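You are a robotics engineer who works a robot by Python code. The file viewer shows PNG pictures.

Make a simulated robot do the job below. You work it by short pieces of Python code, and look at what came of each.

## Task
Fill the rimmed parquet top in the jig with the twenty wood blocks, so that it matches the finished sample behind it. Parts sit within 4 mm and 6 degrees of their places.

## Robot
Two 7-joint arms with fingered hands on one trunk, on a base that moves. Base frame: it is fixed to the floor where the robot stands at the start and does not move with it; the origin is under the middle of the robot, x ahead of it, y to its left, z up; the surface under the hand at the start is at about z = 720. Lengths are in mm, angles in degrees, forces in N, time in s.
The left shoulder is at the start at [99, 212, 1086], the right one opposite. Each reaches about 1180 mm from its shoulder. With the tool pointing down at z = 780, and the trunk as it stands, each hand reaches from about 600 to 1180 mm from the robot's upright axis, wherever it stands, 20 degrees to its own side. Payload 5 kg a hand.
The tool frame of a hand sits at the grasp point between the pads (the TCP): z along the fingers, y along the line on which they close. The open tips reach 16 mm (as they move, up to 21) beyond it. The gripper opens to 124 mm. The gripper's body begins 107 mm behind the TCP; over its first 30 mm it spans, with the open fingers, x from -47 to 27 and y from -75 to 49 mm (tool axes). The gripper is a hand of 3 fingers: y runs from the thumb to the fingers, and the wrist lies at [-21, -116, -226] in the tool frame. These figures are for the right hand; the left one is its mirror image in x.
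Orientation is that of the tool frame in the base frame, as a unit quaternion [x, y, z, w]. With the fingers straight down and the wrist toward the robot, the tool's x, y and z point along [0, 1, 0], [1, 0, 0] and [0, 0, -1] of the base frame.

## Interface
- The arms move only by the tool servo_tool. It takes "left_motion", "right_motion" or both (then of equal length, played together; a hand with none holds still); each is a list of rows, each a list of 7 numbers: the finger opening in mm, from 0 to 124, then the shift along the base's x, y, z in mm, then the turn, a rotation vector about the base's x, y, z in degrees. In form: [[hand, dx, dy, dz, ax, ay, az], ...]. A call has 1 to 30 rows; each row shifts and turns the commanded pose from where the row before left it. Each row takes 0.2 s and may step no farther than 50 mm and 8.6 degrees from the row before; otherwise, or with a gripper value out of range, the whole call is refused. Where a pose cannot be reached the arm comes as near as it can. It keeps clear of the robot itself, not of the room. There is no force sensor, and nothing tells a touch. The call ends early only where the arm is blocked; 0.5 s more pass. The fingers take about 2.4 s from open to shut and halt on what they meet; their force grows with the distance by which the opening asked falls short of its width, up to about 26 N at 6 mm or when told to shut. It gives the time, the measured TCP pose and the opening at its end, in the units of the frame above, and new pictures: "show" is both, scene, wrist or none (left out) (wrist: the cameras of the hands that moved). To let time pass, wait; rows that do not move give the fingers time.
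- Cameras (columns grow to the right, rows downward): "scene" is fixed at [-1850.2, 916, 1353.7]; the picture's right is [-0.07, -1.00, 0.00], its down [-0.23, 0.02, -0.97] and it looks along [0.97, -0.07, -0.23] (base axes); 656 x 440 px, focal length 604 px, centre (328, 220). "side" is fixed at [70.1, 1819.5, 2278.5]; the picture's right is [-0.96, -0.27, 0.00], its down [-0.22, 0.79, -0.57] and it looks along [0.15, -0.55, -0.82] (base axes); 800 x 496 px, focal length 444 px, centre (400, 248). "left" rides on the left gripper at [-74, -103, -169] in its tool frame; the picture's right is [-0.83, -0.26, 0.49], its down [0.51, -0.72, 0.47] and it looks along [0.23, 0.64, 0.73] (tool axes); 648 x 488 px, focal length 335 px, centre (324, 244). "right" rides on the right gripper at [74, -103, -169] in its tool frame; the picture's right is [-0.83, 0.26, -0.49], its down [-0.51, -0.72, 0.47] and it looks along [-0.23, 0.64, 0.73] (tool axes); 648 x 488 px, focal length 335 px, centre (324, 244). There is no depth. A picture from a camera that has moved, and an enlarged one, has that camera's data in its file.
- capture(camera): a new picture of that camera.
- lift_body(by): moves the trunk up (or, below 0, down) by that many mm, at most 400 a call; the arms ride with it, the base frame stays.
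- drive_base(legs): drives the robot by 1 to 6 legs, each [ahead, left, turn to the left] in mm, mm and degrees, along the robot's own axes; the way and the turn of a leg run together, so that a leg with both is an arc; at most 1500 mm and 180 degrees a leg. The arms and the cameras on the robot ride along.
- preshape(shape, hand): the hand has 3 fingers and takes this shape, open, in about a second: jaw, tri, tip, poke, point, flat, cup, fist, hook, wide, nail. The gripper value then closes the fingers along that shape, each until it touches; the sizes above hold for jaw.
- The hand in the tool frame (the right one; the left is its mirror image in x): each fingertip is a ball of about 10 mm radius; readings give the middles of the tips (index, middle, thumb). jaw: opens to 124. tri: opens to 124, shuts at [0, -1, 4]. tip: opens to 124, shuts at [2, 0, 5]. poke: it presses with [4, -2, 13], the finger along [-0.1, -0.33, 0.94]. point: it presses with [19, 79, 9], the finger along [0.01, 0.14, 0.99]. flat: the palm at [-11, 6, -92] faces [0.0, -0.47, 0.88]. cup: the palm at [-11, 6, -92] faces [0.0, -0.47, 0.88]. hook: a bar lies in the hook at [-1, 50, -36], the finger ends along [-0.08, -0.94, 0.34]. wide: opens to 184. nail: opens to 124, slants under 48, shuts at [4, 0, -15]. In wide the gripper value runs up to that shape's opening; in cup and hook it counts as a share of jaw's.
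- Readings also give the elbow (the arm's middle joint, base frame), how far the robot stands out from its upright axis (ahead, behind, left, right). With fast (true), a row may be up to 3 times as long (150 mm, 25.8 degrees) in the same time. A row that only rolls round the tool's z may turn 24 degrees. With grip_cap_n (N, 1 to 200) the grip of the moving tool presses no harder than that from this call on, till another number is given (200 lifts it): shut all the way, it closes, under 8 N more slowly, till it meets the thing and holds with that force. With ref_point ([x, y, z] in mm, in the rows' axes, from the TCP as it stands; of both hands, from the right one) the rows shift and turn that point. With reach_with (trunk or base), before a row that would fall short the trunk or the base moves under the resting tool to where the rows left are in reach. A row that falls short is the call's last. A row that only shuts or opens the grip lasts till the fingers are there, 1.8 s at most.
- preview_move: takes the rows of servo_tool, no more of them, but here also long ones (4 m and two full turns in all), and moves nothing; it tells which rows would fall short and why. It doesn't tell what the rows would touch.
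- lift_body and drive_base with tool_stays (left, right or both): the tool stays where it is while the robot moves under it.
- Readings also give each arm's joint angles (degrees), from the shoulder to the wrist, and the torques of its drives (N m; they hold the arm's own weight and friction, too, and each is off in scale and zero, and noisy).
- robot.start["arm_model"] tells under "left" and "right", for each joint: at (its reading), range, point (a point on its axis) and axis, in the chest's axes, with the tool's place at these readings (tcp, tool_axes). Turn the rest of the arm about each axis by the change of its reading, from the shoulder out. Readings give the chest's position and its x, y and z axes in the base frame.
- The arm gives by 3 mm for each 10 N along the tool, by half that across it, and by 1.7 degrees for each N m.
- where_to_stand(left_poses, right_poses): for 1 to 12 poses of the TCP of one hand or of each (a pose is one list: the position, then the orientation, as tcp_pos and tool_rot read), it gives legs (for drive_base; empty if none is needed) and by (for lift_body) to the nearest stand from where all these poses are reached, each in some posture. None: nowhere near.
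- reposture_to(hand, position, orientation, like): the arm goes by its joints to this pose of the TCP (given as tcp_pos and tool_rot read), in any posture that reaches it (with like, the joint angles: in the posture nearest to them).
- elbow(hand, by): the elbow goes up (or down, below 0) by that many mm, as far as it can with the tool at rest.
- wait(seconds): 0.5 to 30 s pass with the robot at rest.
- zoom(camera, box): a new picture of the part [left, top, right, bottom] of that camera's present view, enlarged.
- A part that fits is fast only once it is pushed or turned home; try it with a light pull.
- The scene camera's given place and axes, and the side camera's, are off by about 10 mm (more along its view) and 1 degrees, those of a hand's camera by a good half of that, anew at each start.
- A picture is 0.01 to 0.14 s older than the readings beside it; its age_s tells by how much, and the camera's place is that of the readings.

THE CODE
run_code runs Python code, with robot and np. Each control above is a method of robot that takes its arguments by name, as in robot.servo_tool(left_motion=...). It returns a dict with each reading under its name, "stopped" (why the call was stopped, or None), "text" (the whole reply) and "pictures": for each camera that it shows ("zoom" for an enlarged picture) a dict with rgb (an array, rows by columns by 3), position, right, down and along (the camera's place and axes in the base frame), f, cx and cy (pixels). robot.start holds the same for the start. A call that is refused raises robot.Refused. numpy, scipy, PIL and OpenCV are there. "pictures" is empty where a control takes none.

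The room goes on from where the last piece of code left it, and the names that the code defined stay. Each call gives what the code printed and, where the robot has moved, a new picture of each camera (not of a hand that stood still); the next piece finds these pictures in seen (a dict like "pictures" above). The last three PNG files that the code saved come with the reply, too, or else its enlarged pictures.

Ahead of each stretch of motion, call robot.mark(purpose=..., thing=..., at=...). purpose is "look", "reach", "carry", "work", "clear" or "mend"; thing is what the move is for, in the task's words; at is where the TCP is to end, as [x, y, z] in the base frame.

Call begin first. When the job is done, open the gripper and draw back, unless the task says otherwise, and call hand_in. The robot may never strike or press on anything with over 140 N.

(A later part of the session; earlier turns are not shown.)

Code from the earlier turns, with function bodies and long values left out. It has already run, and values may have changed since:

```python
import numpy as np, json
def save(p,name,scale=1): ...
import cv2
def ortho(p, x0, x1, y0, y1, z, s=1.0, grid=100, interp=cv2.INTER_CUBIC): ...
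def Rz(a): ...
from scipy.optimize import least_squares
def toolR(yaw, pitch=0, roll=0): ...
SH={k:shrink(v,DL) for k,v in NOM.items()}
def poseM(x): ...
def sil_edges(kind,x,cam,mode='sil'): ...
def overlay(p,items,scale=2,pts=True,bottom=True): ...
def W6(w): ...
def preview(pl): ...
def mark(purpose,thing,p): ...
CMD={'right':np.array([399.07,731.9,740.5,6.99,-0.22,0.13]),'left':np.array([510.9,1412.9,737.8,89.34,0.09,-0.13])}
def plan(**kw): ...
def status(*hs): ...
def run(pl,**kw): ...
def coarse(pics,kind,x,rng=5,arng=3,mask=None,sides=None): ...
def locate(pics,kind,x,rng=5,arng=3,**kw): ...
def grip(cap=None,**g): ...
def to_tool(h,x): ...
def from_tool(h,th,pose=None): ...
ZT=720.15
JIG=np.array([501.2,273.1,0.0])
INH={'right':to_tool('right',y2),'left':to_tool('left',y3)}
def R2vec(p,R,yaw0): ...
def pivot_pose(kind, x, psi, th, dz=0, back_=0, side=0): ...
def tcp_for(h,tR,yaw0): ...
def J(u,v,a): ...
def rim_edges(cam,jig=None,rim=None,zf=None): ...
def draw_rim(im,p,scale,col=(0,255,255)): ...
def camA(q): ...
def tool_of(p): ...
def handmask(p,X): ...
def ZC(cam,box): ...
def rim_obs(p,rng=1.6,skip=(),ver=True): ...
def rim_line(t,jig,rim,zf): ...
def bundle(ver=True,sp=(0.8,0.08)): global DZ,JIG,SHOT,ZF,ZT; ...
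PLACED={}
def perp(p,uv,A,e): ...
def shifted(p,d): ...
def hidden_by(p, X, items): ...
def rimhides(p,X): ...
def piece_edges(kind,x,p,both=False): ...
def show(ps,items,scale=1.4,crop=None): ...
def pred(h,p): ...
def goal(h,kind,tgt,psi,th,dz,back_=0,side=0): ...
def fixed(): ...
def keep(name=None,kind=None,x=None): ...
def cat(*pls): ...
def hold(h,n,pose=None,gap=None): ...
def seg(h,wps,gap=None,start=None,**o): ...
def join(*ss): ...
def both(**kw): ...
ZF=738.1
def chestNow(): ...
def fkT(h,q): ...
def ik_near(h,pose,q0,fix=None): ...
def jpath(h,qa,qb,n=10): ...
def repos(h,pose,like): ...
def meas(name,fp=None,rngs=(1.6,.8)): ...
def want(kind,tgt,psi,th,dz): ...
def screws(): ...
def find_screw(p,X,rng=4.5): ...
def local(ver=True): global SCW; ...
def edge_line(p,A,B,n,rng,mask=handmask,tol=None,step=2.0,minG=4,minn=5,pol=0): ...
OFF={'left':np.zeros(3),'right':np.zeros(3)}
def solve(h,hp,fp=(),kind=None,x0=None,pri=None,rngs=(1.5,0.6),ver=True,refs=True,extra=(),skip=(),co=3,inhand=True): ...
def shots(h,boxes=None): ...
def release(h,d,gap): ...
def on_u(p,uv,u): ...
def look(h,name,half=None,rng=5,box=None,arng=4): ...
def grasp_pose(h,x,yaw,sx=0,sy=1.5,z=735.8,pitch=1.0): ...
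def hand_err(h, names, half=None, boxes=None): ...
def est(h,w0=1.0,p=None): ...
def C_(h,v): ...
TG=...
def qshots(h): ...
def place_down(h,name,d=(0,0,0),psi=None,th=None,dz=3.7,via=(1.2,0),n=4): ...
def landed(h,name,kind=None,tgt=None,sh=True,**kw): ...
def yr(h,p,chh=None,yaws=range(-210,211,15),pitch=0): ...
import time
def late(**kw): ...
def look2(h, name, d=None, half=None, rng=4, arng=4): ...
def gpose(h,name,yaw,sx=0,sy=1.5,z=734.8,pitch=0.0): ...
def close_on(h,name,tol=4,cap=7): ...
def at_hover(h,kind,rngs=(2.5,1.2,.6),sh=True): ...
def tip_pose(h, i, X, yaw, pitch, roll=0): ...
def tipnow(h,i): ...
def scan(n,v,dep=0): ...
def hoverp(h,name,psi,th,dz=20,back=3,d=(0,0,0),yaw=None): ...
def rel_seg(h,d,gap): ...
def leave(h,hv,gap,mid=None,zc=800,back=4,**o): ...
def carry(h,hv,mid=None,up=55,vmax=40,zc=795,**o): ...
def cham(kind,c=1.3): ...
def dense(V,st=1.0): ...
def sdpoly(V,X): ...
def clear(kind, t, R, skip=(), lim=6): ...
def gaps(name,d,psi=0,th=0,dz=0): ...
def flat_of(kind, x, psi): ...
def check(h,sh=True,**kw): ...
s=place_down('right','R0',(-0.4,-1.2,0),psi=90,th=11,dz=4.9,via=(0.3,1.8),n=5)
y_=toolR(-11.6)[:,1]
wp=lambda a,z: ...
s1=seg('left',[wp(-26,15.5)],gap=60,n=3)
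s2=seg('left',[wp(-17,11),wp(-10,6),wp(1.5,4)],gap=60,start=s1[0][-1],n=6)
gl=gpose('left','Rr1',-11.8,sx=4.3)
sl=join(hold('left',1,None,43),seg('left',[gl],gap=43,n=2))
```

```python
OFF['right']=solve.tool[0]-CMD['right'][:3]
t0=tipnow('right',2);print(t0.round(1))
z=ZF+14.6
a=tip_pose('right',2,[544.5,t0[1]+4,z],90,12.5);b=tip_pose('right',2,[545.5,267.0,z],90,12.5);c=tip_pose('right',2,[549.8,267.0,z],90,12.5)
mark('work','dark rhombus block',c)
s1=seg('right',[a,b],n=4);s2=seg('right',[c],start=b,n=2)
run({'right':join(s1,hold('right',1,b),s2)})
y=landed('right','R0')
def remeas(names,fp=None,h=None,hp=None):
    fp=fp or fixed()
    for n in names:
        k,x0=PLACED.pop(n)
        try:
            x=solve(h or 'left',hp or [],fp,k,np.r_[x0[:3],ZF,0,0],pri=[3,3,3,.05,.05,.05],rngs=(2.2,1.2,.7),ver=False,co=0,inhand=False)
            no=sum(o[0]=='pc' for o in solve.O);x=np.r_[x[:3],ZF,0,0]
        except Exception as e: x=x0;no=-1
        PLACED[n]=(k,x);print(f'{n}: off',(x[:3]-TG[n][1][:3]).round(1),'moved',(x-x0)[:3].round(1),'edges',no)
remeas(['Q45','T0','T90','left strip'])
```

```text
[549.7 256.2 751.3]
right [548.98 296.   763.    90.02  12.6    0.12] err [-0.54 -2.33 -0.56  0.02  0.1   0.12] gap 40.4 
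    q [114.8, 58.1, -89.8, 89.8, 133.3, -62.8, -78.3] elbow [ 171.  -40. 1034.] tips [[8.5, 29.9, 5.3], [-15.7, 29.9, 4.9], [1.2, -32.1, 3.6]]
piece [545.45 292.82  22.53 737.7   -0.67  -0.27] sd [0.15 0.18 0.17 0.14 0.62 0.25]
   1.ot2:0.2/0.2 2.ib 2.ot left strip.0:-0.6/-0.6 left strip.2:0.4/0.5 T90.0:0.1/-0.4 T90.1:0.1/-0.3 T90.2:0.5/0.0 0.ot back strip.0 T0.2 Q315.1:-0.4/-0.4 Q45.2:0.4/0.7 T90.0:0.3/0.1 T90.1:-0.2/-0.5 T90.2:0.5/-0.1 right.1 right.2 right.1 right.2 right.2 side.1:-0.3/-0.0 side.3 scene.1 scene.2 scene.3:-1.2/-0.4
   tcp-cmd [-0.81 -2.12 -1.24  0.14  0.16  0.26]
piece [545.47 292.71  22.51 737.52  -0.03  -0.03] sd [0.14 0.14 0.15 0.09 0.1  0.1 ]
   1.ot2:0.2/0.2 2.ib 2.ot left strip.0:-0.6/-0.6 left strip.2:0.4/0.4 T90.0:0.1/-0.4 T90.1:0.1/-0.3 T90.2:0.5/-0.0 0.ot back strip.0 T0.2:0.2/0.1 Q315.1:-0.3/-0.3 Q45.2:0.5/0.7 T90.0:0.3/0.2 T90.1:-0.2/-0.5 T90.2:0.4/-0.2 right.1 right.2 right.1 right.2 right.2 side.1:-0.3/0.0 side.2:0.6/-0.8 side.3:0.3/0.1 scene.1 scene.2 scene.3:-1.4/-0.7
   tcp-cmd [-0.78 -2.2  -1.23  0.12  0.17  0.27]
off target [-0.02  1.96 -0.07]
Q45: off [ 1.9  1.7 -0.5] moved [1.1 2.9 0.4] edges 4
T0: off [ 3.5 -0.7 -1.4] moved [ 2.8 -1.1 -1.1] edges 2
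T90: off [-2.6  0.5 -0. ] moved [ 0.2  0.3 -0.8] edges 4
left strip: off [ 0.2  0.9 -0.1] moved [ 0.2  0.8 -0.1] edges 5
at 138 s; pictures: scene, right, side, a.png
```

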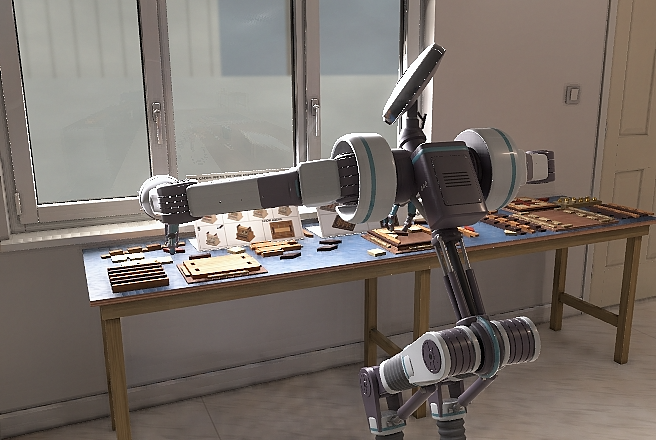

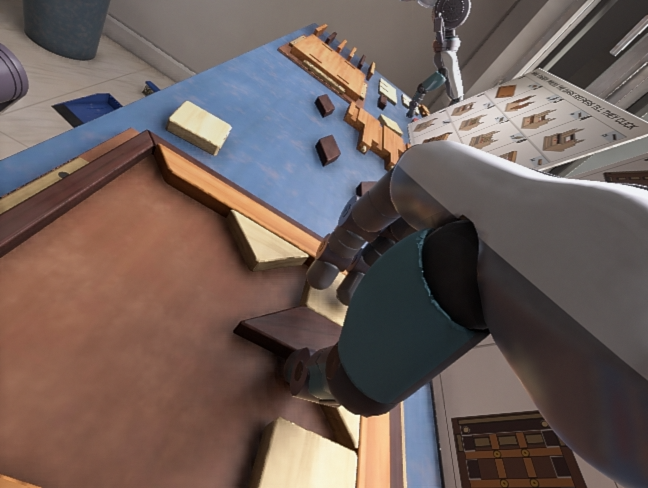

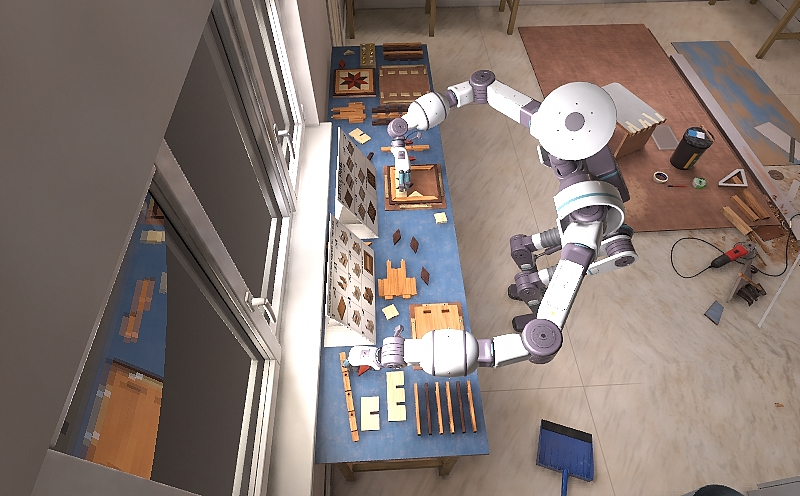

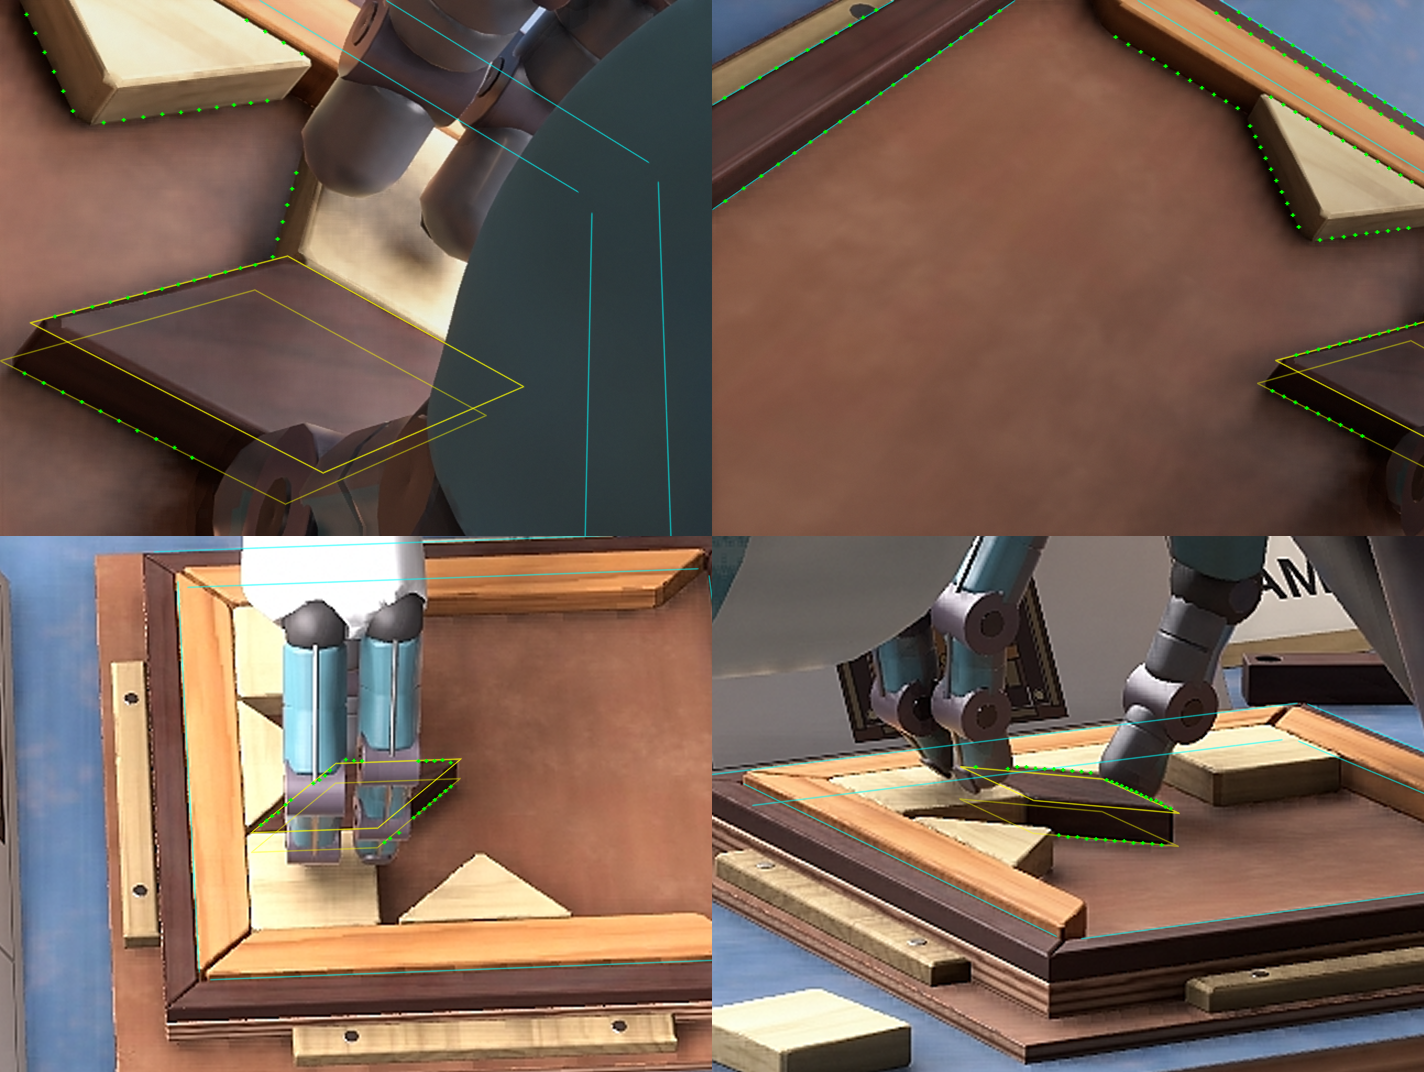

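```python
PLACED['T0']=('T',np.array([571.9,273.3,0,ZF,0,0]));PLACED['Q45']=('Q',np.array([564.7,335.1,-0.3,ZF,0,0]))
mark('reach','red rhombus block',CMD['left'])
ok=close_on('left','Rr1');save(look.im,'a.png')
def setz(h,z=15.8): INH[h]=(np.r_[INH[h][0][:2],z],INH[h][1])
if ok:
    setz('left');OFF['left']=np.array([0.3,1.0,-0.5])
    hl=hoverp('left','R1',0,11,dz=19,back=2,d=(-1,0.5,0));print(hl.round(1))
    sl=carry('left',hl,mid=[[590,1140,805,-12,2],[510,1040,810,-12,3],[490,600,805,-8,7]],vmax=46)
    OFF['right']=np.array([-0.3,-1.4,-1.0])
    hr=gpose('right','Rr2',60.8,sx=-4.3)+W6([0,0,32])
    sr=leave('right',hr,42)
    pl=both(left=sl,right=sr);preview(pl);print(np.c_[pl['left'][0],pl['right'][0]][::2].round())
```

```text
R [ 739.27 1136.13   55.72  719.64    0.      0.  ] [(0, 1, 1, -0.01), (1, 18, 18, -0.01), (2, 19, 19, 0.0), (3, 4, 4, -0.17)]
   moved [0.   0.2  0.07]
left [ 741.9  1140.57  735.7   -11.56   -0.09   -0.08] err [-0.19  1.83  0.86  0.24 -0.09 -0.08] gap 33.2 
    q [106.1, 65.9, -75.9, 68.7, 88.8, -46.4, -7.6] elbow [ 194. 1194. 1017.] tips [[-9.7, 24.3, 4.2], [14.9, 23.8, 4.5], [0.1, -28.2, 3.3]]
R [ 738.13 1136.51   57.58  719.64    0.      0.  ] [(1, 16, 16, -0.01), (2, 19, 19, 0.0), (3, 1, 2, -0.3)]
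   moved [-1.13  0.39  1.86]
   in hand [-3.54 -2.57 15.16]
[516.5 318.7 776.3  -1.8  11.    0.4]
27 rows: every row is in reach
left fingertips at the last pose, as now bent (base frame): [[411.0, 467.0, 778.0], [404.0, 490.0, 777.0], [359.0, 461.0, 769.0]]
right fingertips at the last pose, as now bent (base frame): [[468.0, 283.0, 763.0], [492.0, 278.0, 763.0], [466.0, 221.0, 765.0]]
[[ 742. 1139.  735.  -12.    0.    0.  550.  298.  764.   90.   12.    0.]
 [ 742. 1139.  747.  -12.    0.    0.  547.  275.  795.   87.    9.    0.]
 [ 716. 1139.  783.  -12.    0.    0.  539.  195.  802.   75.    5.    0.]
 [ 630. 1137.  801.  -12.    1.    0.  530.  117.  787.   64.    1.    0.]
 [ 555. 1096.  807.  -12.    2.    0.  527.   87.  768.   61.    0.    0.]
 [ 521. 1015.  809.  -12.    3.    0.  527.   87.  768.   61.    0.    0.]
 [ 508.  928.  808.  -11.    4.    0.  527.   87.  768.   61.    0.    0.]
 [ 501.  840.  808.  -10.    5.    0.  527.   87.  768.   61.    0.    0.]
 [ 497.  752.  807.   -9.    6.    0.  527.   87.  768.   61.    0.    0.]
 [ 495.  664.  805.   -8.    7.    0.  527.   87.  768.   61.    0.    0.]
 [ 496.  575.  803.   -7.    8.    0.  527.   87.  768.   61.    0.    0.]
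 [ 501.  487.  800.   -5.    9.    0.  527.   87.  768.   61.    0.    0.]
 [ 509.  400.  793.   -3.   10.    0.  527.   87.  768.   61.    0.    0.]
 [ 515.  331.  780.   -2.   11.    0.  527.   87.  768.   61.    0.    0.]]
at 140 s; pictures: scene, left, side, a.png
```

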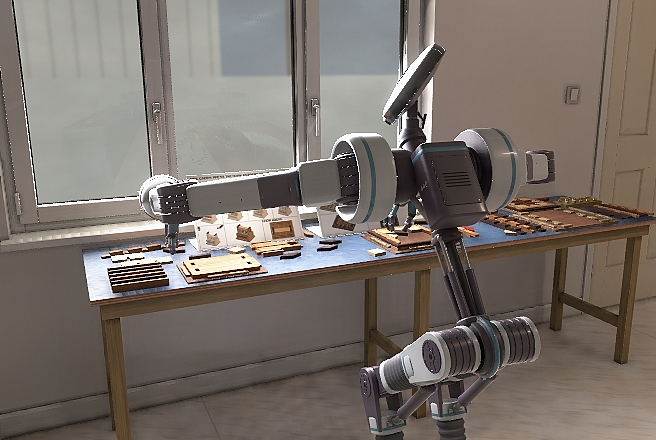

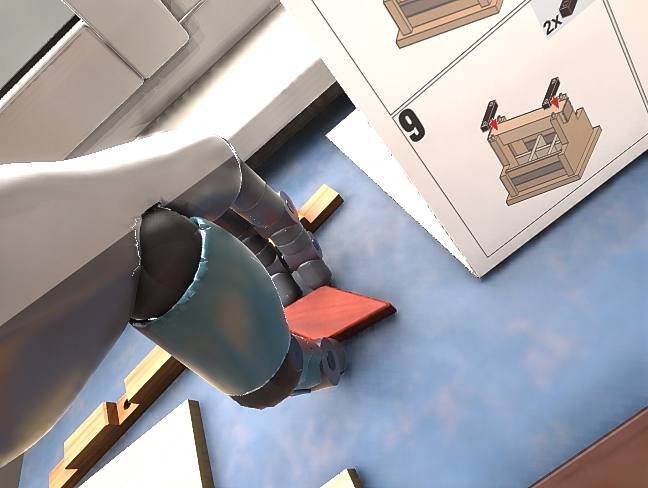

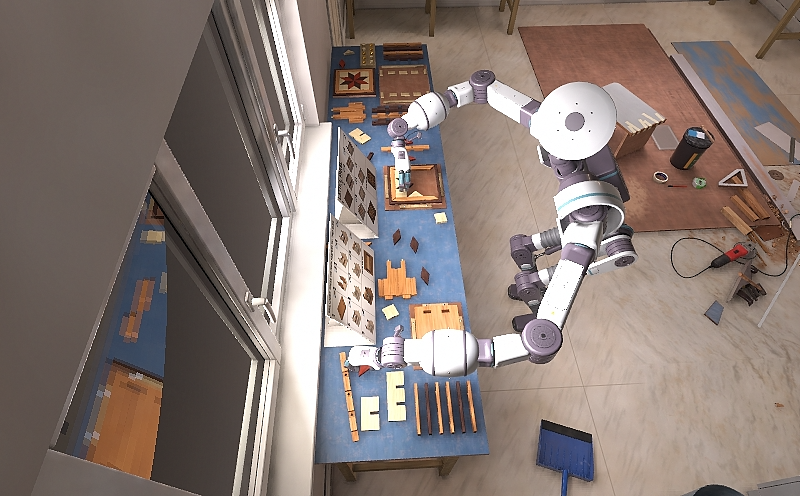

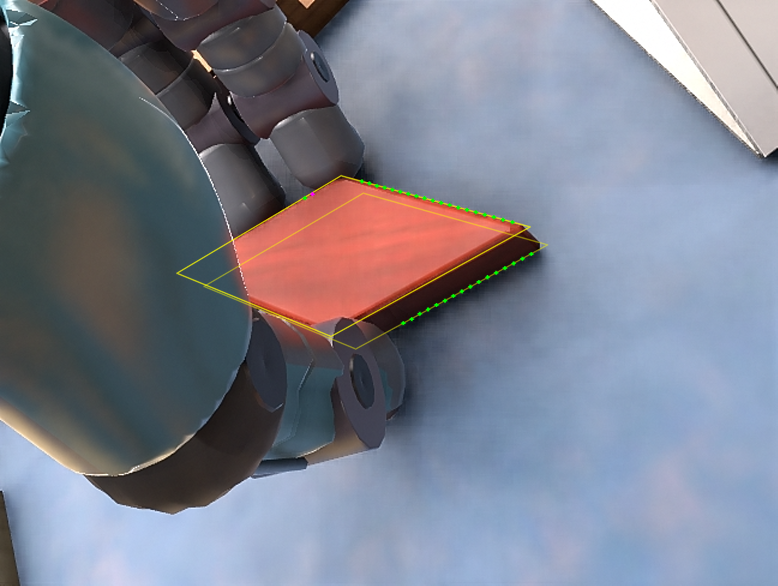

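```python
mark('reach','red rhombus block',hr)
c=CMD['left']
run(late(right=sr,left=seg('left',[c+W6([0,0,14])],n=2)))
remeas(['Q45','T0','R0','Q315','T90','left strip','back strip','right strip'])
def trayview(fp=None):
    fp=fp or fixed();items=[(k,x,(255,255,0)) for k,x in PLACED.values()]
    a=overlay(fp[0],items,2.0,pts=False)[100:900,250:1300]
    return a
save(trayview(),'a.png')
est('right');x=look('right','Rr2',half=75,rng=6);save(look.im,'b.png')
p=ZC('left',[230,240,430,390]);save(overlay(p,[('R',pred('left',p),(255,255,0))],1.0),'c.png')
```

```text
right [528.57  84.88 766.9   60.6   -0.01   0.11] err [ 1.83 -2.23 -0.9  -0.2  -0.01  0.11] gap 40.4 
    q [121.8, 73.6, -95.7, 90.8, 120.2, -57.4, -59.0] elbow [  58.  -96. 1069.] tips [[9.3, 31.1, 4.4], [-15.7, 29.9, 4.9], [-1.1, -31.9, 3.9]]
left [ 741.45 1140.19  748.7   -11.56   -0.09   -0.08] err [-0.64  1.46 -0.14  0.24 -0.09 -0.08] gap 30.2 
    q [108.4, 66.5, -77.4, 69.5, 89.2, -47.2, -7.1] elbow [ 190. 1199. 1027.] tips [[-9.7, 24.3, 4.2], [16.5, 23.2, 5.0], [-0.7, -27.7, 3.5]]
Q45: off [2.  1.2 0.1] moved [ 0.4 -0.4  0.5] edges 4
T0: off [3.7 0.7 0.9] moved [2.3 0.5 1. ] edges 3
R0: off [ 1.   1.6 -1.3] moved [ 1.  -0.4 -1.3] edges 6
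Q315: off [ 1.8  0.5 -0.3] moved [0.5 0.5 0.3] edges 7
T90: off [-2.4  0.5  0.1] moved [ 0.1 -0.   0.1] edges 4
left strip: off [ 0.1  0.8 -0.1] moved [-0.  -0.1  0. ] edges 5
back strip: off [ 0.7 -2.1 -0.1] moved [-0.2 -2.1 -0. ] edges 3
right strip: off [-0.7 -0.4  0.1] moved [0.4 0.3 0. ] edges 5
R [523.89  89.88  -6.88 719.64   0.     0.  ] [(0, 17, 17, 0.03), (1, 20, 20, 0.02), (2, 20, 20, 0.01), (3, 9, 9, 0.04)]
   moved [ 1.94  3.39 -0.14]
at 142 s; pictures: scene, right, left, side, a.png, b.png, c.png
```

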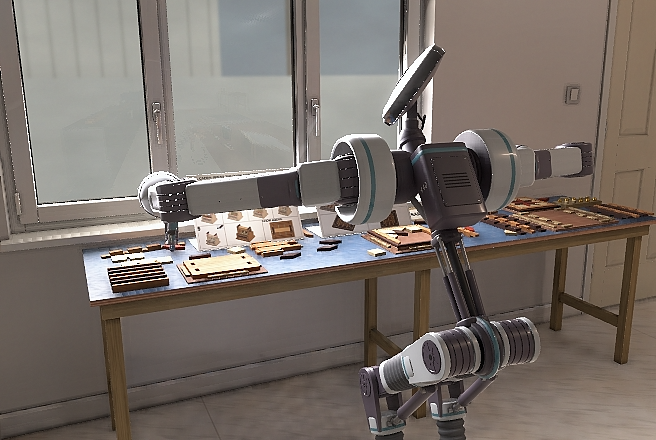

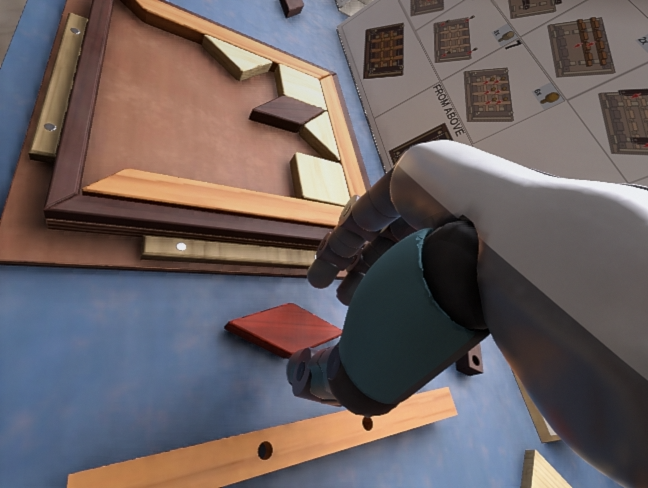

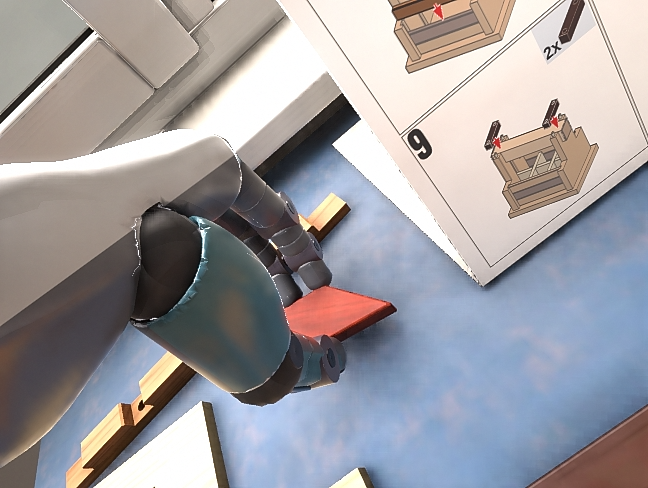

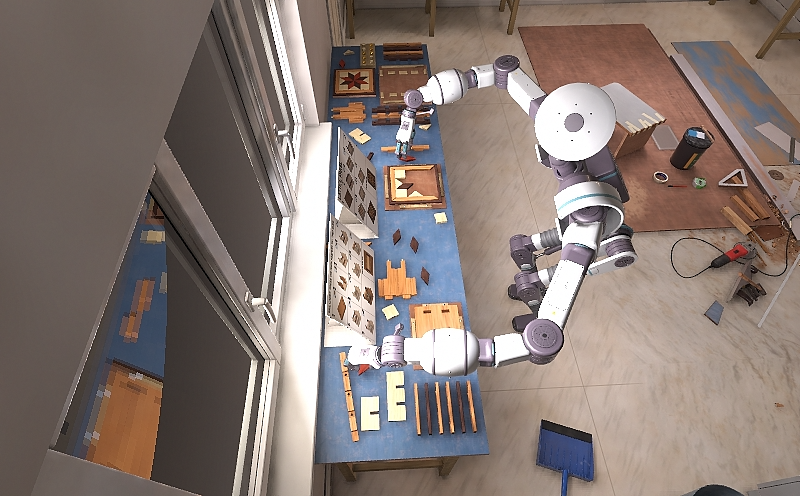

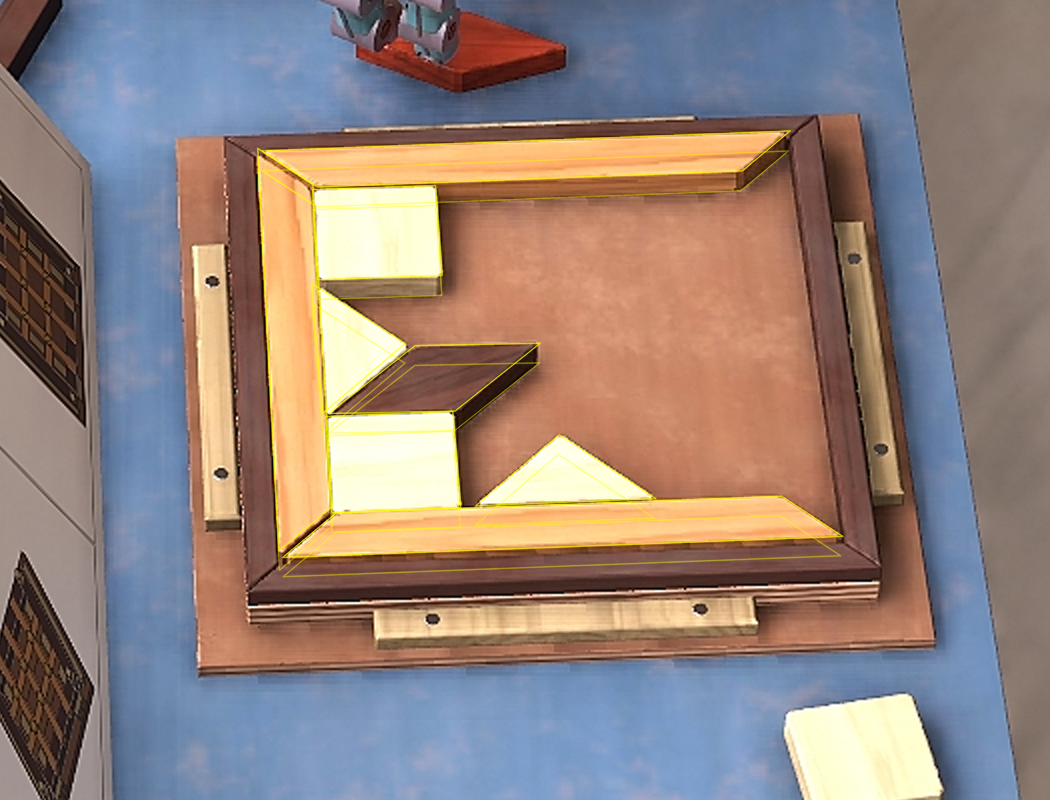

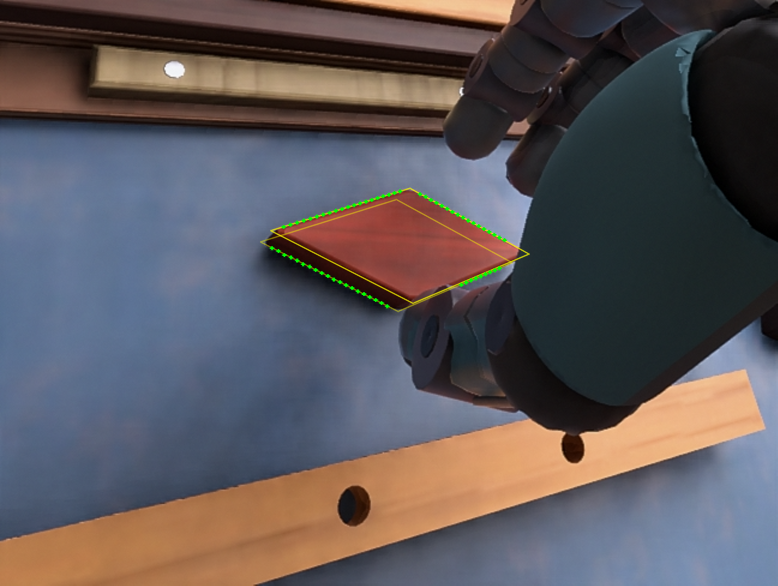

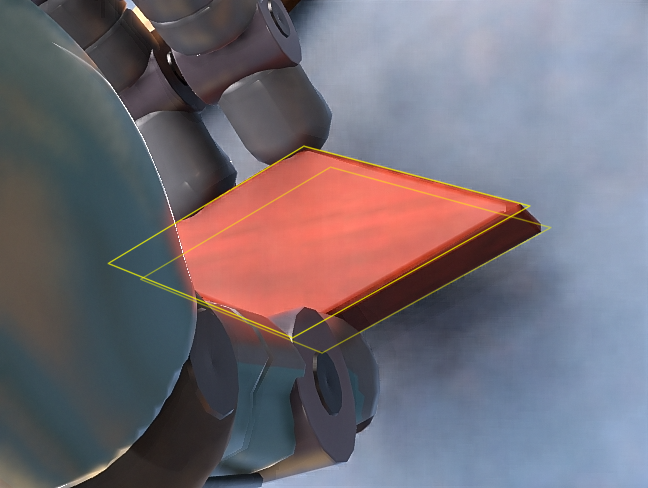

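```python
def poly2(k,x,c=1.3):
    a=np.radians(x[2]);return cham(k,c)@np.array([[np.cos(a),np.sin(a)],[-np.sin(a),np.cos(a)]])+x[:2]
def sep(V,W): return min(sdpoly(V,W).min(),sdpoly(W,V).min())
def trayfit(h=None,hp=(),fp=None,held=(),loose=(),sd=0.6,rg=1.2,ver=True,solved=False):
    fp=fixed() if fp is None else fp
    if hp and not solved: solve(h,hp,ver=False)
    ps=[shifted(p,solve.d) for p in hp]+list(fp);names=list(PLACED);X0=np.array([PLACED[n][1][:3] for n in names]);K=[PLACED[n][0] for n in names]
    S=np.array([[2.5,2.5,2.5] if n in loose else [sd,sd,sd*(.3 if k=='S' else 1.3)] for n,k in zip(names,K)])
    pairs=[(i,j) for i in range(len(K)) for j in range(i) if sep(poly2(K[i],X0[i]),poly2(K[j],X0[j]))<5]
    X=X0.copy();sg={'left':.13,'right':.13,'side':.35,'scene':.5}
    for it in range(2):
        O=[];its=[(k,np.r_[x,ZF,0,0]) for k,x in zip(K,X)];PV=[poly2(k,x,.01) for k,x in zip(K,X)]
        for i,(k,x) in enumerate(its):
            t_,R_=poseM(x);oth=[v for j,v in enumerate(its) if j!=i]+list(held);nb=[PV[j] for j in range(len(K)) if (i,j) in pairs or (j,i) in pairs]
            def adjc(Y): return np.abs(Y[:2]-JIG[:2]).max()>107 or any(sdpoly(V,Y[None,:2])[0]<0 for V in nb)
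            for p in ps:
                for a,b,n,e in sil_edges(k,x,p):
                    A,B,nn=t_+R_@a,t_+R_@b,R_@n
                    if adjc(A*.8+B*.2+nn*4) and adjc(A*.2+B*.8+nn*4) and adjc(A*.5+B*.5+nn*4): continue
                    o=edge_line(p,A,B,nn,(rg*(2 if names[i] in loose else 1) if it==0 else .6),mask=lambda p,Y:adjc(Y+nn*4) or handmask(p,Y) or hidden_by(p,Y+nn*1.0,oth) or rimhides(p,Y),tol=np.radians(.7 if k=='S' else 2),minn=5,step=2)
                    if o and o['g']>12 and o['frac']>.65: O.append((i,p,o['uv'],a,(b-a)/np.linalg.norm(b-a),e))
        def f(y):
            Y=y.reshape(-1,3);M=[poseM(np.r_[x,ZF,0,0]) for x in Y];PV=[poly2(k,x) for k,x in zip(K,Y)]
            r=[perp(p,uv,M[i][0]+M[i][1]@a,M[i][1]@e)/sg[p['cam']] for i,p,uv,a,e,_ in O]
            r=[np.sign(q)*np.sqrt(2*1.5**2*(np.sqrt(1+(q/1.5)**2)-1)) for q in r]
            r.append(((Y-X0)/S).ravel())
            r.append([min(0,sep(PV[i],PV[j])+.1)/.12 for i,j in pairs])
            r.append([max(0,np.abs((V-JIG[:2])@Rz(np.radians(JIG[2]))[:2,:2]).max()-107.9)/.15 for V in PV])
            return np.concatenate(r)
        X=least_squares(f,X.ravel(),max_nfev=12).x.reshape(-1,3)
    for i,n in enumerate(names):
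        PLACED[n]=(K[i],np.r_[X[i],ZF,0,0])
        e=X[i]-TG[n][1][:3];e[2]=(e[2]+45)%90-45
        if ver: print(f'{n:12s} off',e.round(1),'moved',(X[i]-X0[i]).round(1),' '.join(f"{o[1]['cam'][:2]}{o[5]}" for o in O if o[0]==i))
    trayfit.ps=ps
def topview(p,s=3.6,draw=True,box=(385,620,155,391)):
    im=ortho(p,*box,ZF+12,s,0)
    if draw:
        for k,x in PLACED.values():
            V=poly2(k,x);q=np.c_[(box[3]-V[:,1])*s-.5,(box[1]-V[:,0])*s-.5];cv2.polylines(im,[(q*16).astype(np.int32)],True,(0,255,255),1,cv2.LINE_AA,4)
    return im
PLACED['T0']=('T',np.array([571.9,273.3,0,ZF,0,0]));PLACED['back strip']=('S',np.array([600.0,273.0,0.02,ZF,0,0]));PLACED['R0']=('R',np.array([545.6,292.6,22.4,ZF,0,0]))
PLACED['Q45']=('Q',np.array([564.7,334.9,-0.1,ZF,0,0]));PLACED['Q315']=('Q',np.array([564.6,212.9,-0.4,ZF,0,0]))
t=time.time();hp=[ZC('right',[190,20,400,178]),ZC('right',[20,100,260,281]),ZC('right',[200,130,400,281]),ZC('right',[20,0,260,181])]
trayfit('right',hp,loose=['T0']);OFF['right']=solve.tool[0]-CMD['right'][:3];print(time.time()-t,OFF)
save(np.hstack([topview(trayfit.ps[0]),topview(trayfit.ps[-2])]),'a.png')
x=look2('right','Rr2',half=75)
p=ZC('right',[60,300,460,488]);p=shifted(p,solve.d);save(np.hstack([ortho(p,440,600,0,130,z,4,10) for z in (ZT+10,ZT+20)]),'b.png')
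```

```text
Q45          off [ 1.8  1.5 -0.1] moved [ 0.2 -0.   0.1] ri2 si2
T0           off [ 1.7  1.6 -0.1] moved [ 0.3  1.4 -0. ] ri2 ri2 si2
R0           off [ 0.3  2.1 -0.1] moved [0.2 0.2 0.1] ri1 ri2 si1 si2 sc1 sc2
Q315         off [ 1.2  0.7 -0.7] moved [-0.1  0.5 -0.3] ri1 ri2 ri1 ri2 si1 si2 sc1 sc2
T90          off [-2.9  0.7 -0.3] moved [-0.4  0.2 -0.4] ri1 ri2 ri1 ri2 si1 si2 sc1 sc2
left strip   off [ 0.4  0.8 -0.1] moved [ 0.2 -0.  -0. ] ri2 ri2 si1 si2 sc2
back strip   off [ 0.9 -0.1 -0. ] moved [ 0.1 -0.   0. ] 
right strip  off [ 0.  -0.2 -0.1] moved [ 0.7  0.2 -0.2] ri2 ri3 ri2 ri2 ri3 si2 si3 sc2
20.193658590316772 {'left': array([ 0.3,  1. , -0.5]), 'right': array([ 1.43, -2.38, -2.51])}
R [523.68  88.97  -6.9  719.64   0.     0.  ] [(0, 17, 17, -0.05), (1, 20, 20, -0.03), (2, 20, 20, -0.06), (3, 9, 9, -0.1)]
   moved [-0.21 -0.91 -0.02]
at 142 s; pictures: a.png, b.png
```

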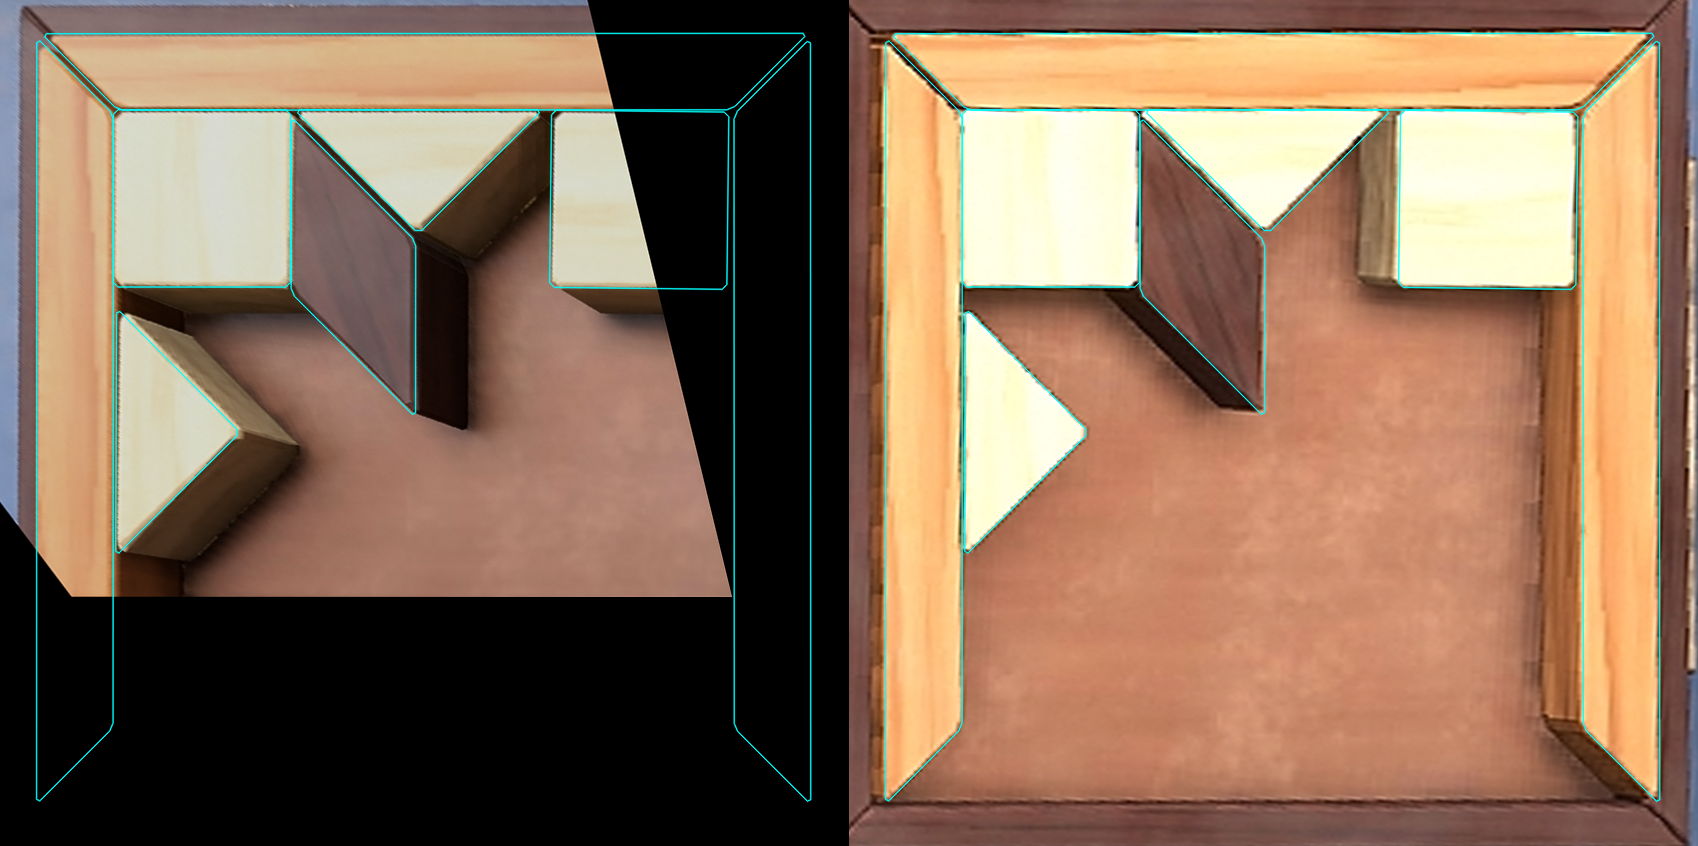

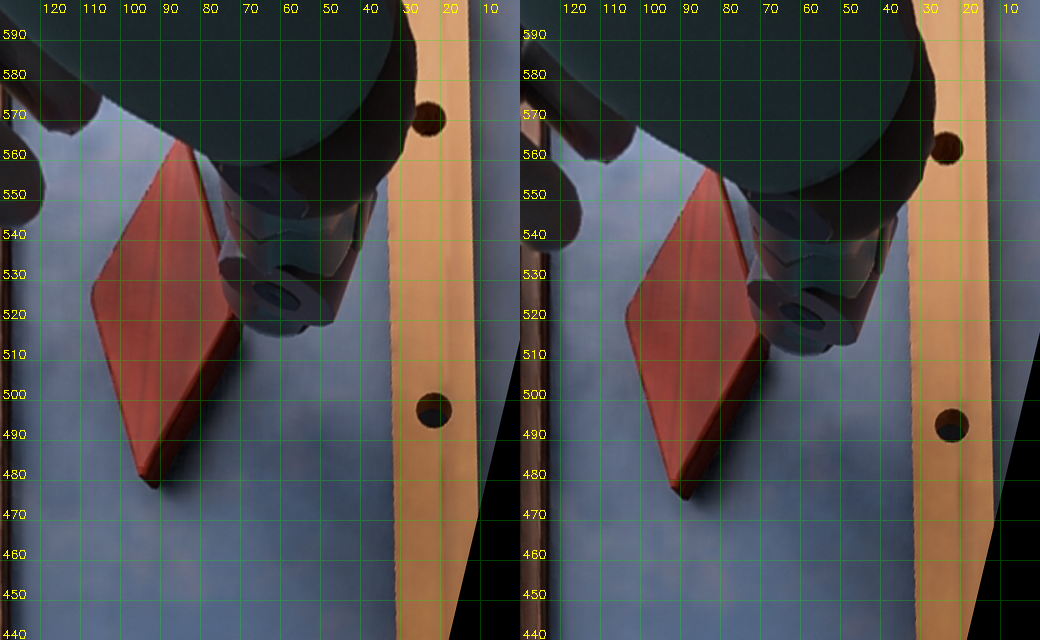

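```python
from scipy.optimize import minimize
def clear(kind,t,R,skip=(),lim=6,rnd=1):
    B=dense(cham(kind),2.0);Pn=np.vstack([np.c_[B,np.full(len(B),z)] for z in np.arange(0,11.1,1)])@R.T+t;out={};m=Pn[:,2]<ZF+12;Pm=Pn[m]
    if not len(Pm): return out
    for n,(k,x) in PLACED.items():
        if n in skip or (k!='S' and np.linalg.norm(x[:2]-t[:2])>100): continue
        d=(sdpoly(poly2(k,x),Pm[:,:2])+np.clip(Pm[:,2]-ZF-11,0,1)).min()
        if d<lim: out[n]=round(float(d),rnd)
    m=Pn[:,2]<ZF+9
    if m.any():
        q=(Pn[m,:2]-JIG[:2])@Rz(np.radians(JIG[2]))[:2,:2]
        for n,d in (('rimB',107.6-q[:,0].max()),('rimF',107.6+q[:,0].min()),('rimL',107.6-q[:,1].max()),('rimR',107.6+q[:,1].min())):
            if d<lim: out[n]=round(float(d),rnd)
    return out
def best(name,psi,th,dz,pref=(1,0),w=1.0,wf=0.8):
    k,t=TG[name]
    def c(d):
        a=clear(k,*pivot_pose(k,t+d,psi,th,dz),skip=[name],rnd=6);b=clear(k,*pivot_pose(k,t+d,psi,0,0),skip=[name],rnd=6)
        return .03*((d[0]-pref[0])**2+(d[1]-pref[1])**2)+.06*d[2]**2+sum(max(0,w-g)**2 for g in a.values())+sum(max(0,wf-g)**2 for g in b.values())
    d=minimize(c,[pref[0],pref[1],0],method='Nelder-Mead',options=dict(xatol=.05,fatol=.002,initial_simplex=np.array([pref[0],pref[1],0])+np.vstack([np.zeros(3),-np.eye(3)]))).x
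    print(name,'d',d.round(1),'tilted',gaps(name,d,psi,th,dz),'flat',gaps(name,d));return d
dR1=best('R1',0,11,4.9,pref=(1.2,1));dR7=best('R7',45,11,4.9,pref=(1.2,1))
hl=hoverp('left','R1',0,11,dz=19,back=2,d=dR1);c=CMD['left']
sl=seg('left',[c+W6([-10,0,42]),[590,1140,805,-12,2],[510,1040,810,-12,3],[490,600,805,-8,7],hl+W6([-5,55,19]),hl],vmax=46)
g=gpose('right','Rr2',60.7,sx=-4.3,z=734.8);g[2]=736.4;print(g.round(1))
pl=late(left=sl,right=seg('right',[g],n=4));preview(pl)
mark('carry','red rhombus block',hl);run(pl)
x=at_hover('left','R')
x=look('right','Rr2');save(look.im,'b.png')
```

```text
R1 d [ 0.3  2.1 -0.3] tilted {'Q45': 3.3, 'R0': 1.0, 'T90': 1.2, 'left strip': 1.3} flat {'Q45': 2.0, 'R0': 0.8, 'T90': 2.0, 'left strip': 0.9}
R7 d [ 1.2  1.9 -0. ] tilted {'T0': 2.0, 'R0': 1.0, 'Q315': 1.0, 'back strip': 2.8} flat {'T0': 0.9, 'R0': 0.9, 'Q315': 1.7, 'back strip': 1.8}
[526.7  90.6 736.4  60.7   0.    0. ]
25 rows: every row is in reach
left fingertips at the last pose, as now bent (base frame): [[412.0, 469.0, 778.0], [404.0, 493.0, 777.0], [360.0, 463.0, 768.0]]
right fingertips at the last pose, as now bent (base frame): [[467.0, 287.0, 731.0], [491.0, 281.0, 731.0], [464.0, 223.0, 732.0]]
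left [517.1  322.42 776.8   -2.33  11.     0.62] err [-0.66  2.12  0.51 -0.16  0.    0.21] gap 30.8 
    q [108.2, 7.8, -86.2, 105.9, 24.8, -100.6, 90.6] elbow [406. 786. 944.] tips [[-9.7, 24.3, 4.2], [16.5, 23.2, 5.0], [0.2, -27.1, 2.5]]
right [527.63  90.48 737.1   60.6   -0.12   0.1 ] err [ 0.9  -0.08  0.7  -0.1  -0.12  0.1 ] gap 40.4 
    q [119.5, 72.8, -96.6, 90.5, 120.4, -54.5, -60.4] elbow [  64.  -91. 1062.] tips [[9.7, 30.5, 5.4], [-15.7, 29.9, 4.9], [-1.1, -31.9, 3.9]]
piece [515.5  318.49  67.29 760.52 -10.41  -4.6 ] sd [0.17 0.12 0.2  0.13 0.68 0.3 ]
   0.ot2 3.ot T0.0 T0.2:0.4/0.4 R0.1 R0.2 R0.3:0.0/0.3 Q315.0 Q315.1:1.0/0.8 Q315.2 Q315.3 back strip.0:-0.2/-0.2 right strip.0 right strip.2 1.ot T90.1:-0.4/-0.2 left strip.0 left strip.2 T0.2:0.4/0.4 R0.1 R0.2 R0.3 right strip.2 left.1 left.2 left.1 left.2 side.0 side.1:0.0/0.3 side.2:0.4/-0.2 side.3:0.6/-0.3 scene.0 scene.1 scene.2:-0.5/1.2 scene.3:-0.4/-0.5
   tcp-cmd [-0.43  1.41  0.21 -0.31 -0.05  0.11]
   in hand [-3.28 -2.34 15.56]
R [524.03  87.02  -7.19 719.64   0.     0.  ] [(0, 5, 7, -0.12), (1, 20, 20, -0.0), (2, 17, 17, -0.02)]
   moved [ 0.35 -1.95 -0.29]
at 147 s; pictures: scene, right, left, side, a.png, b.png
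```

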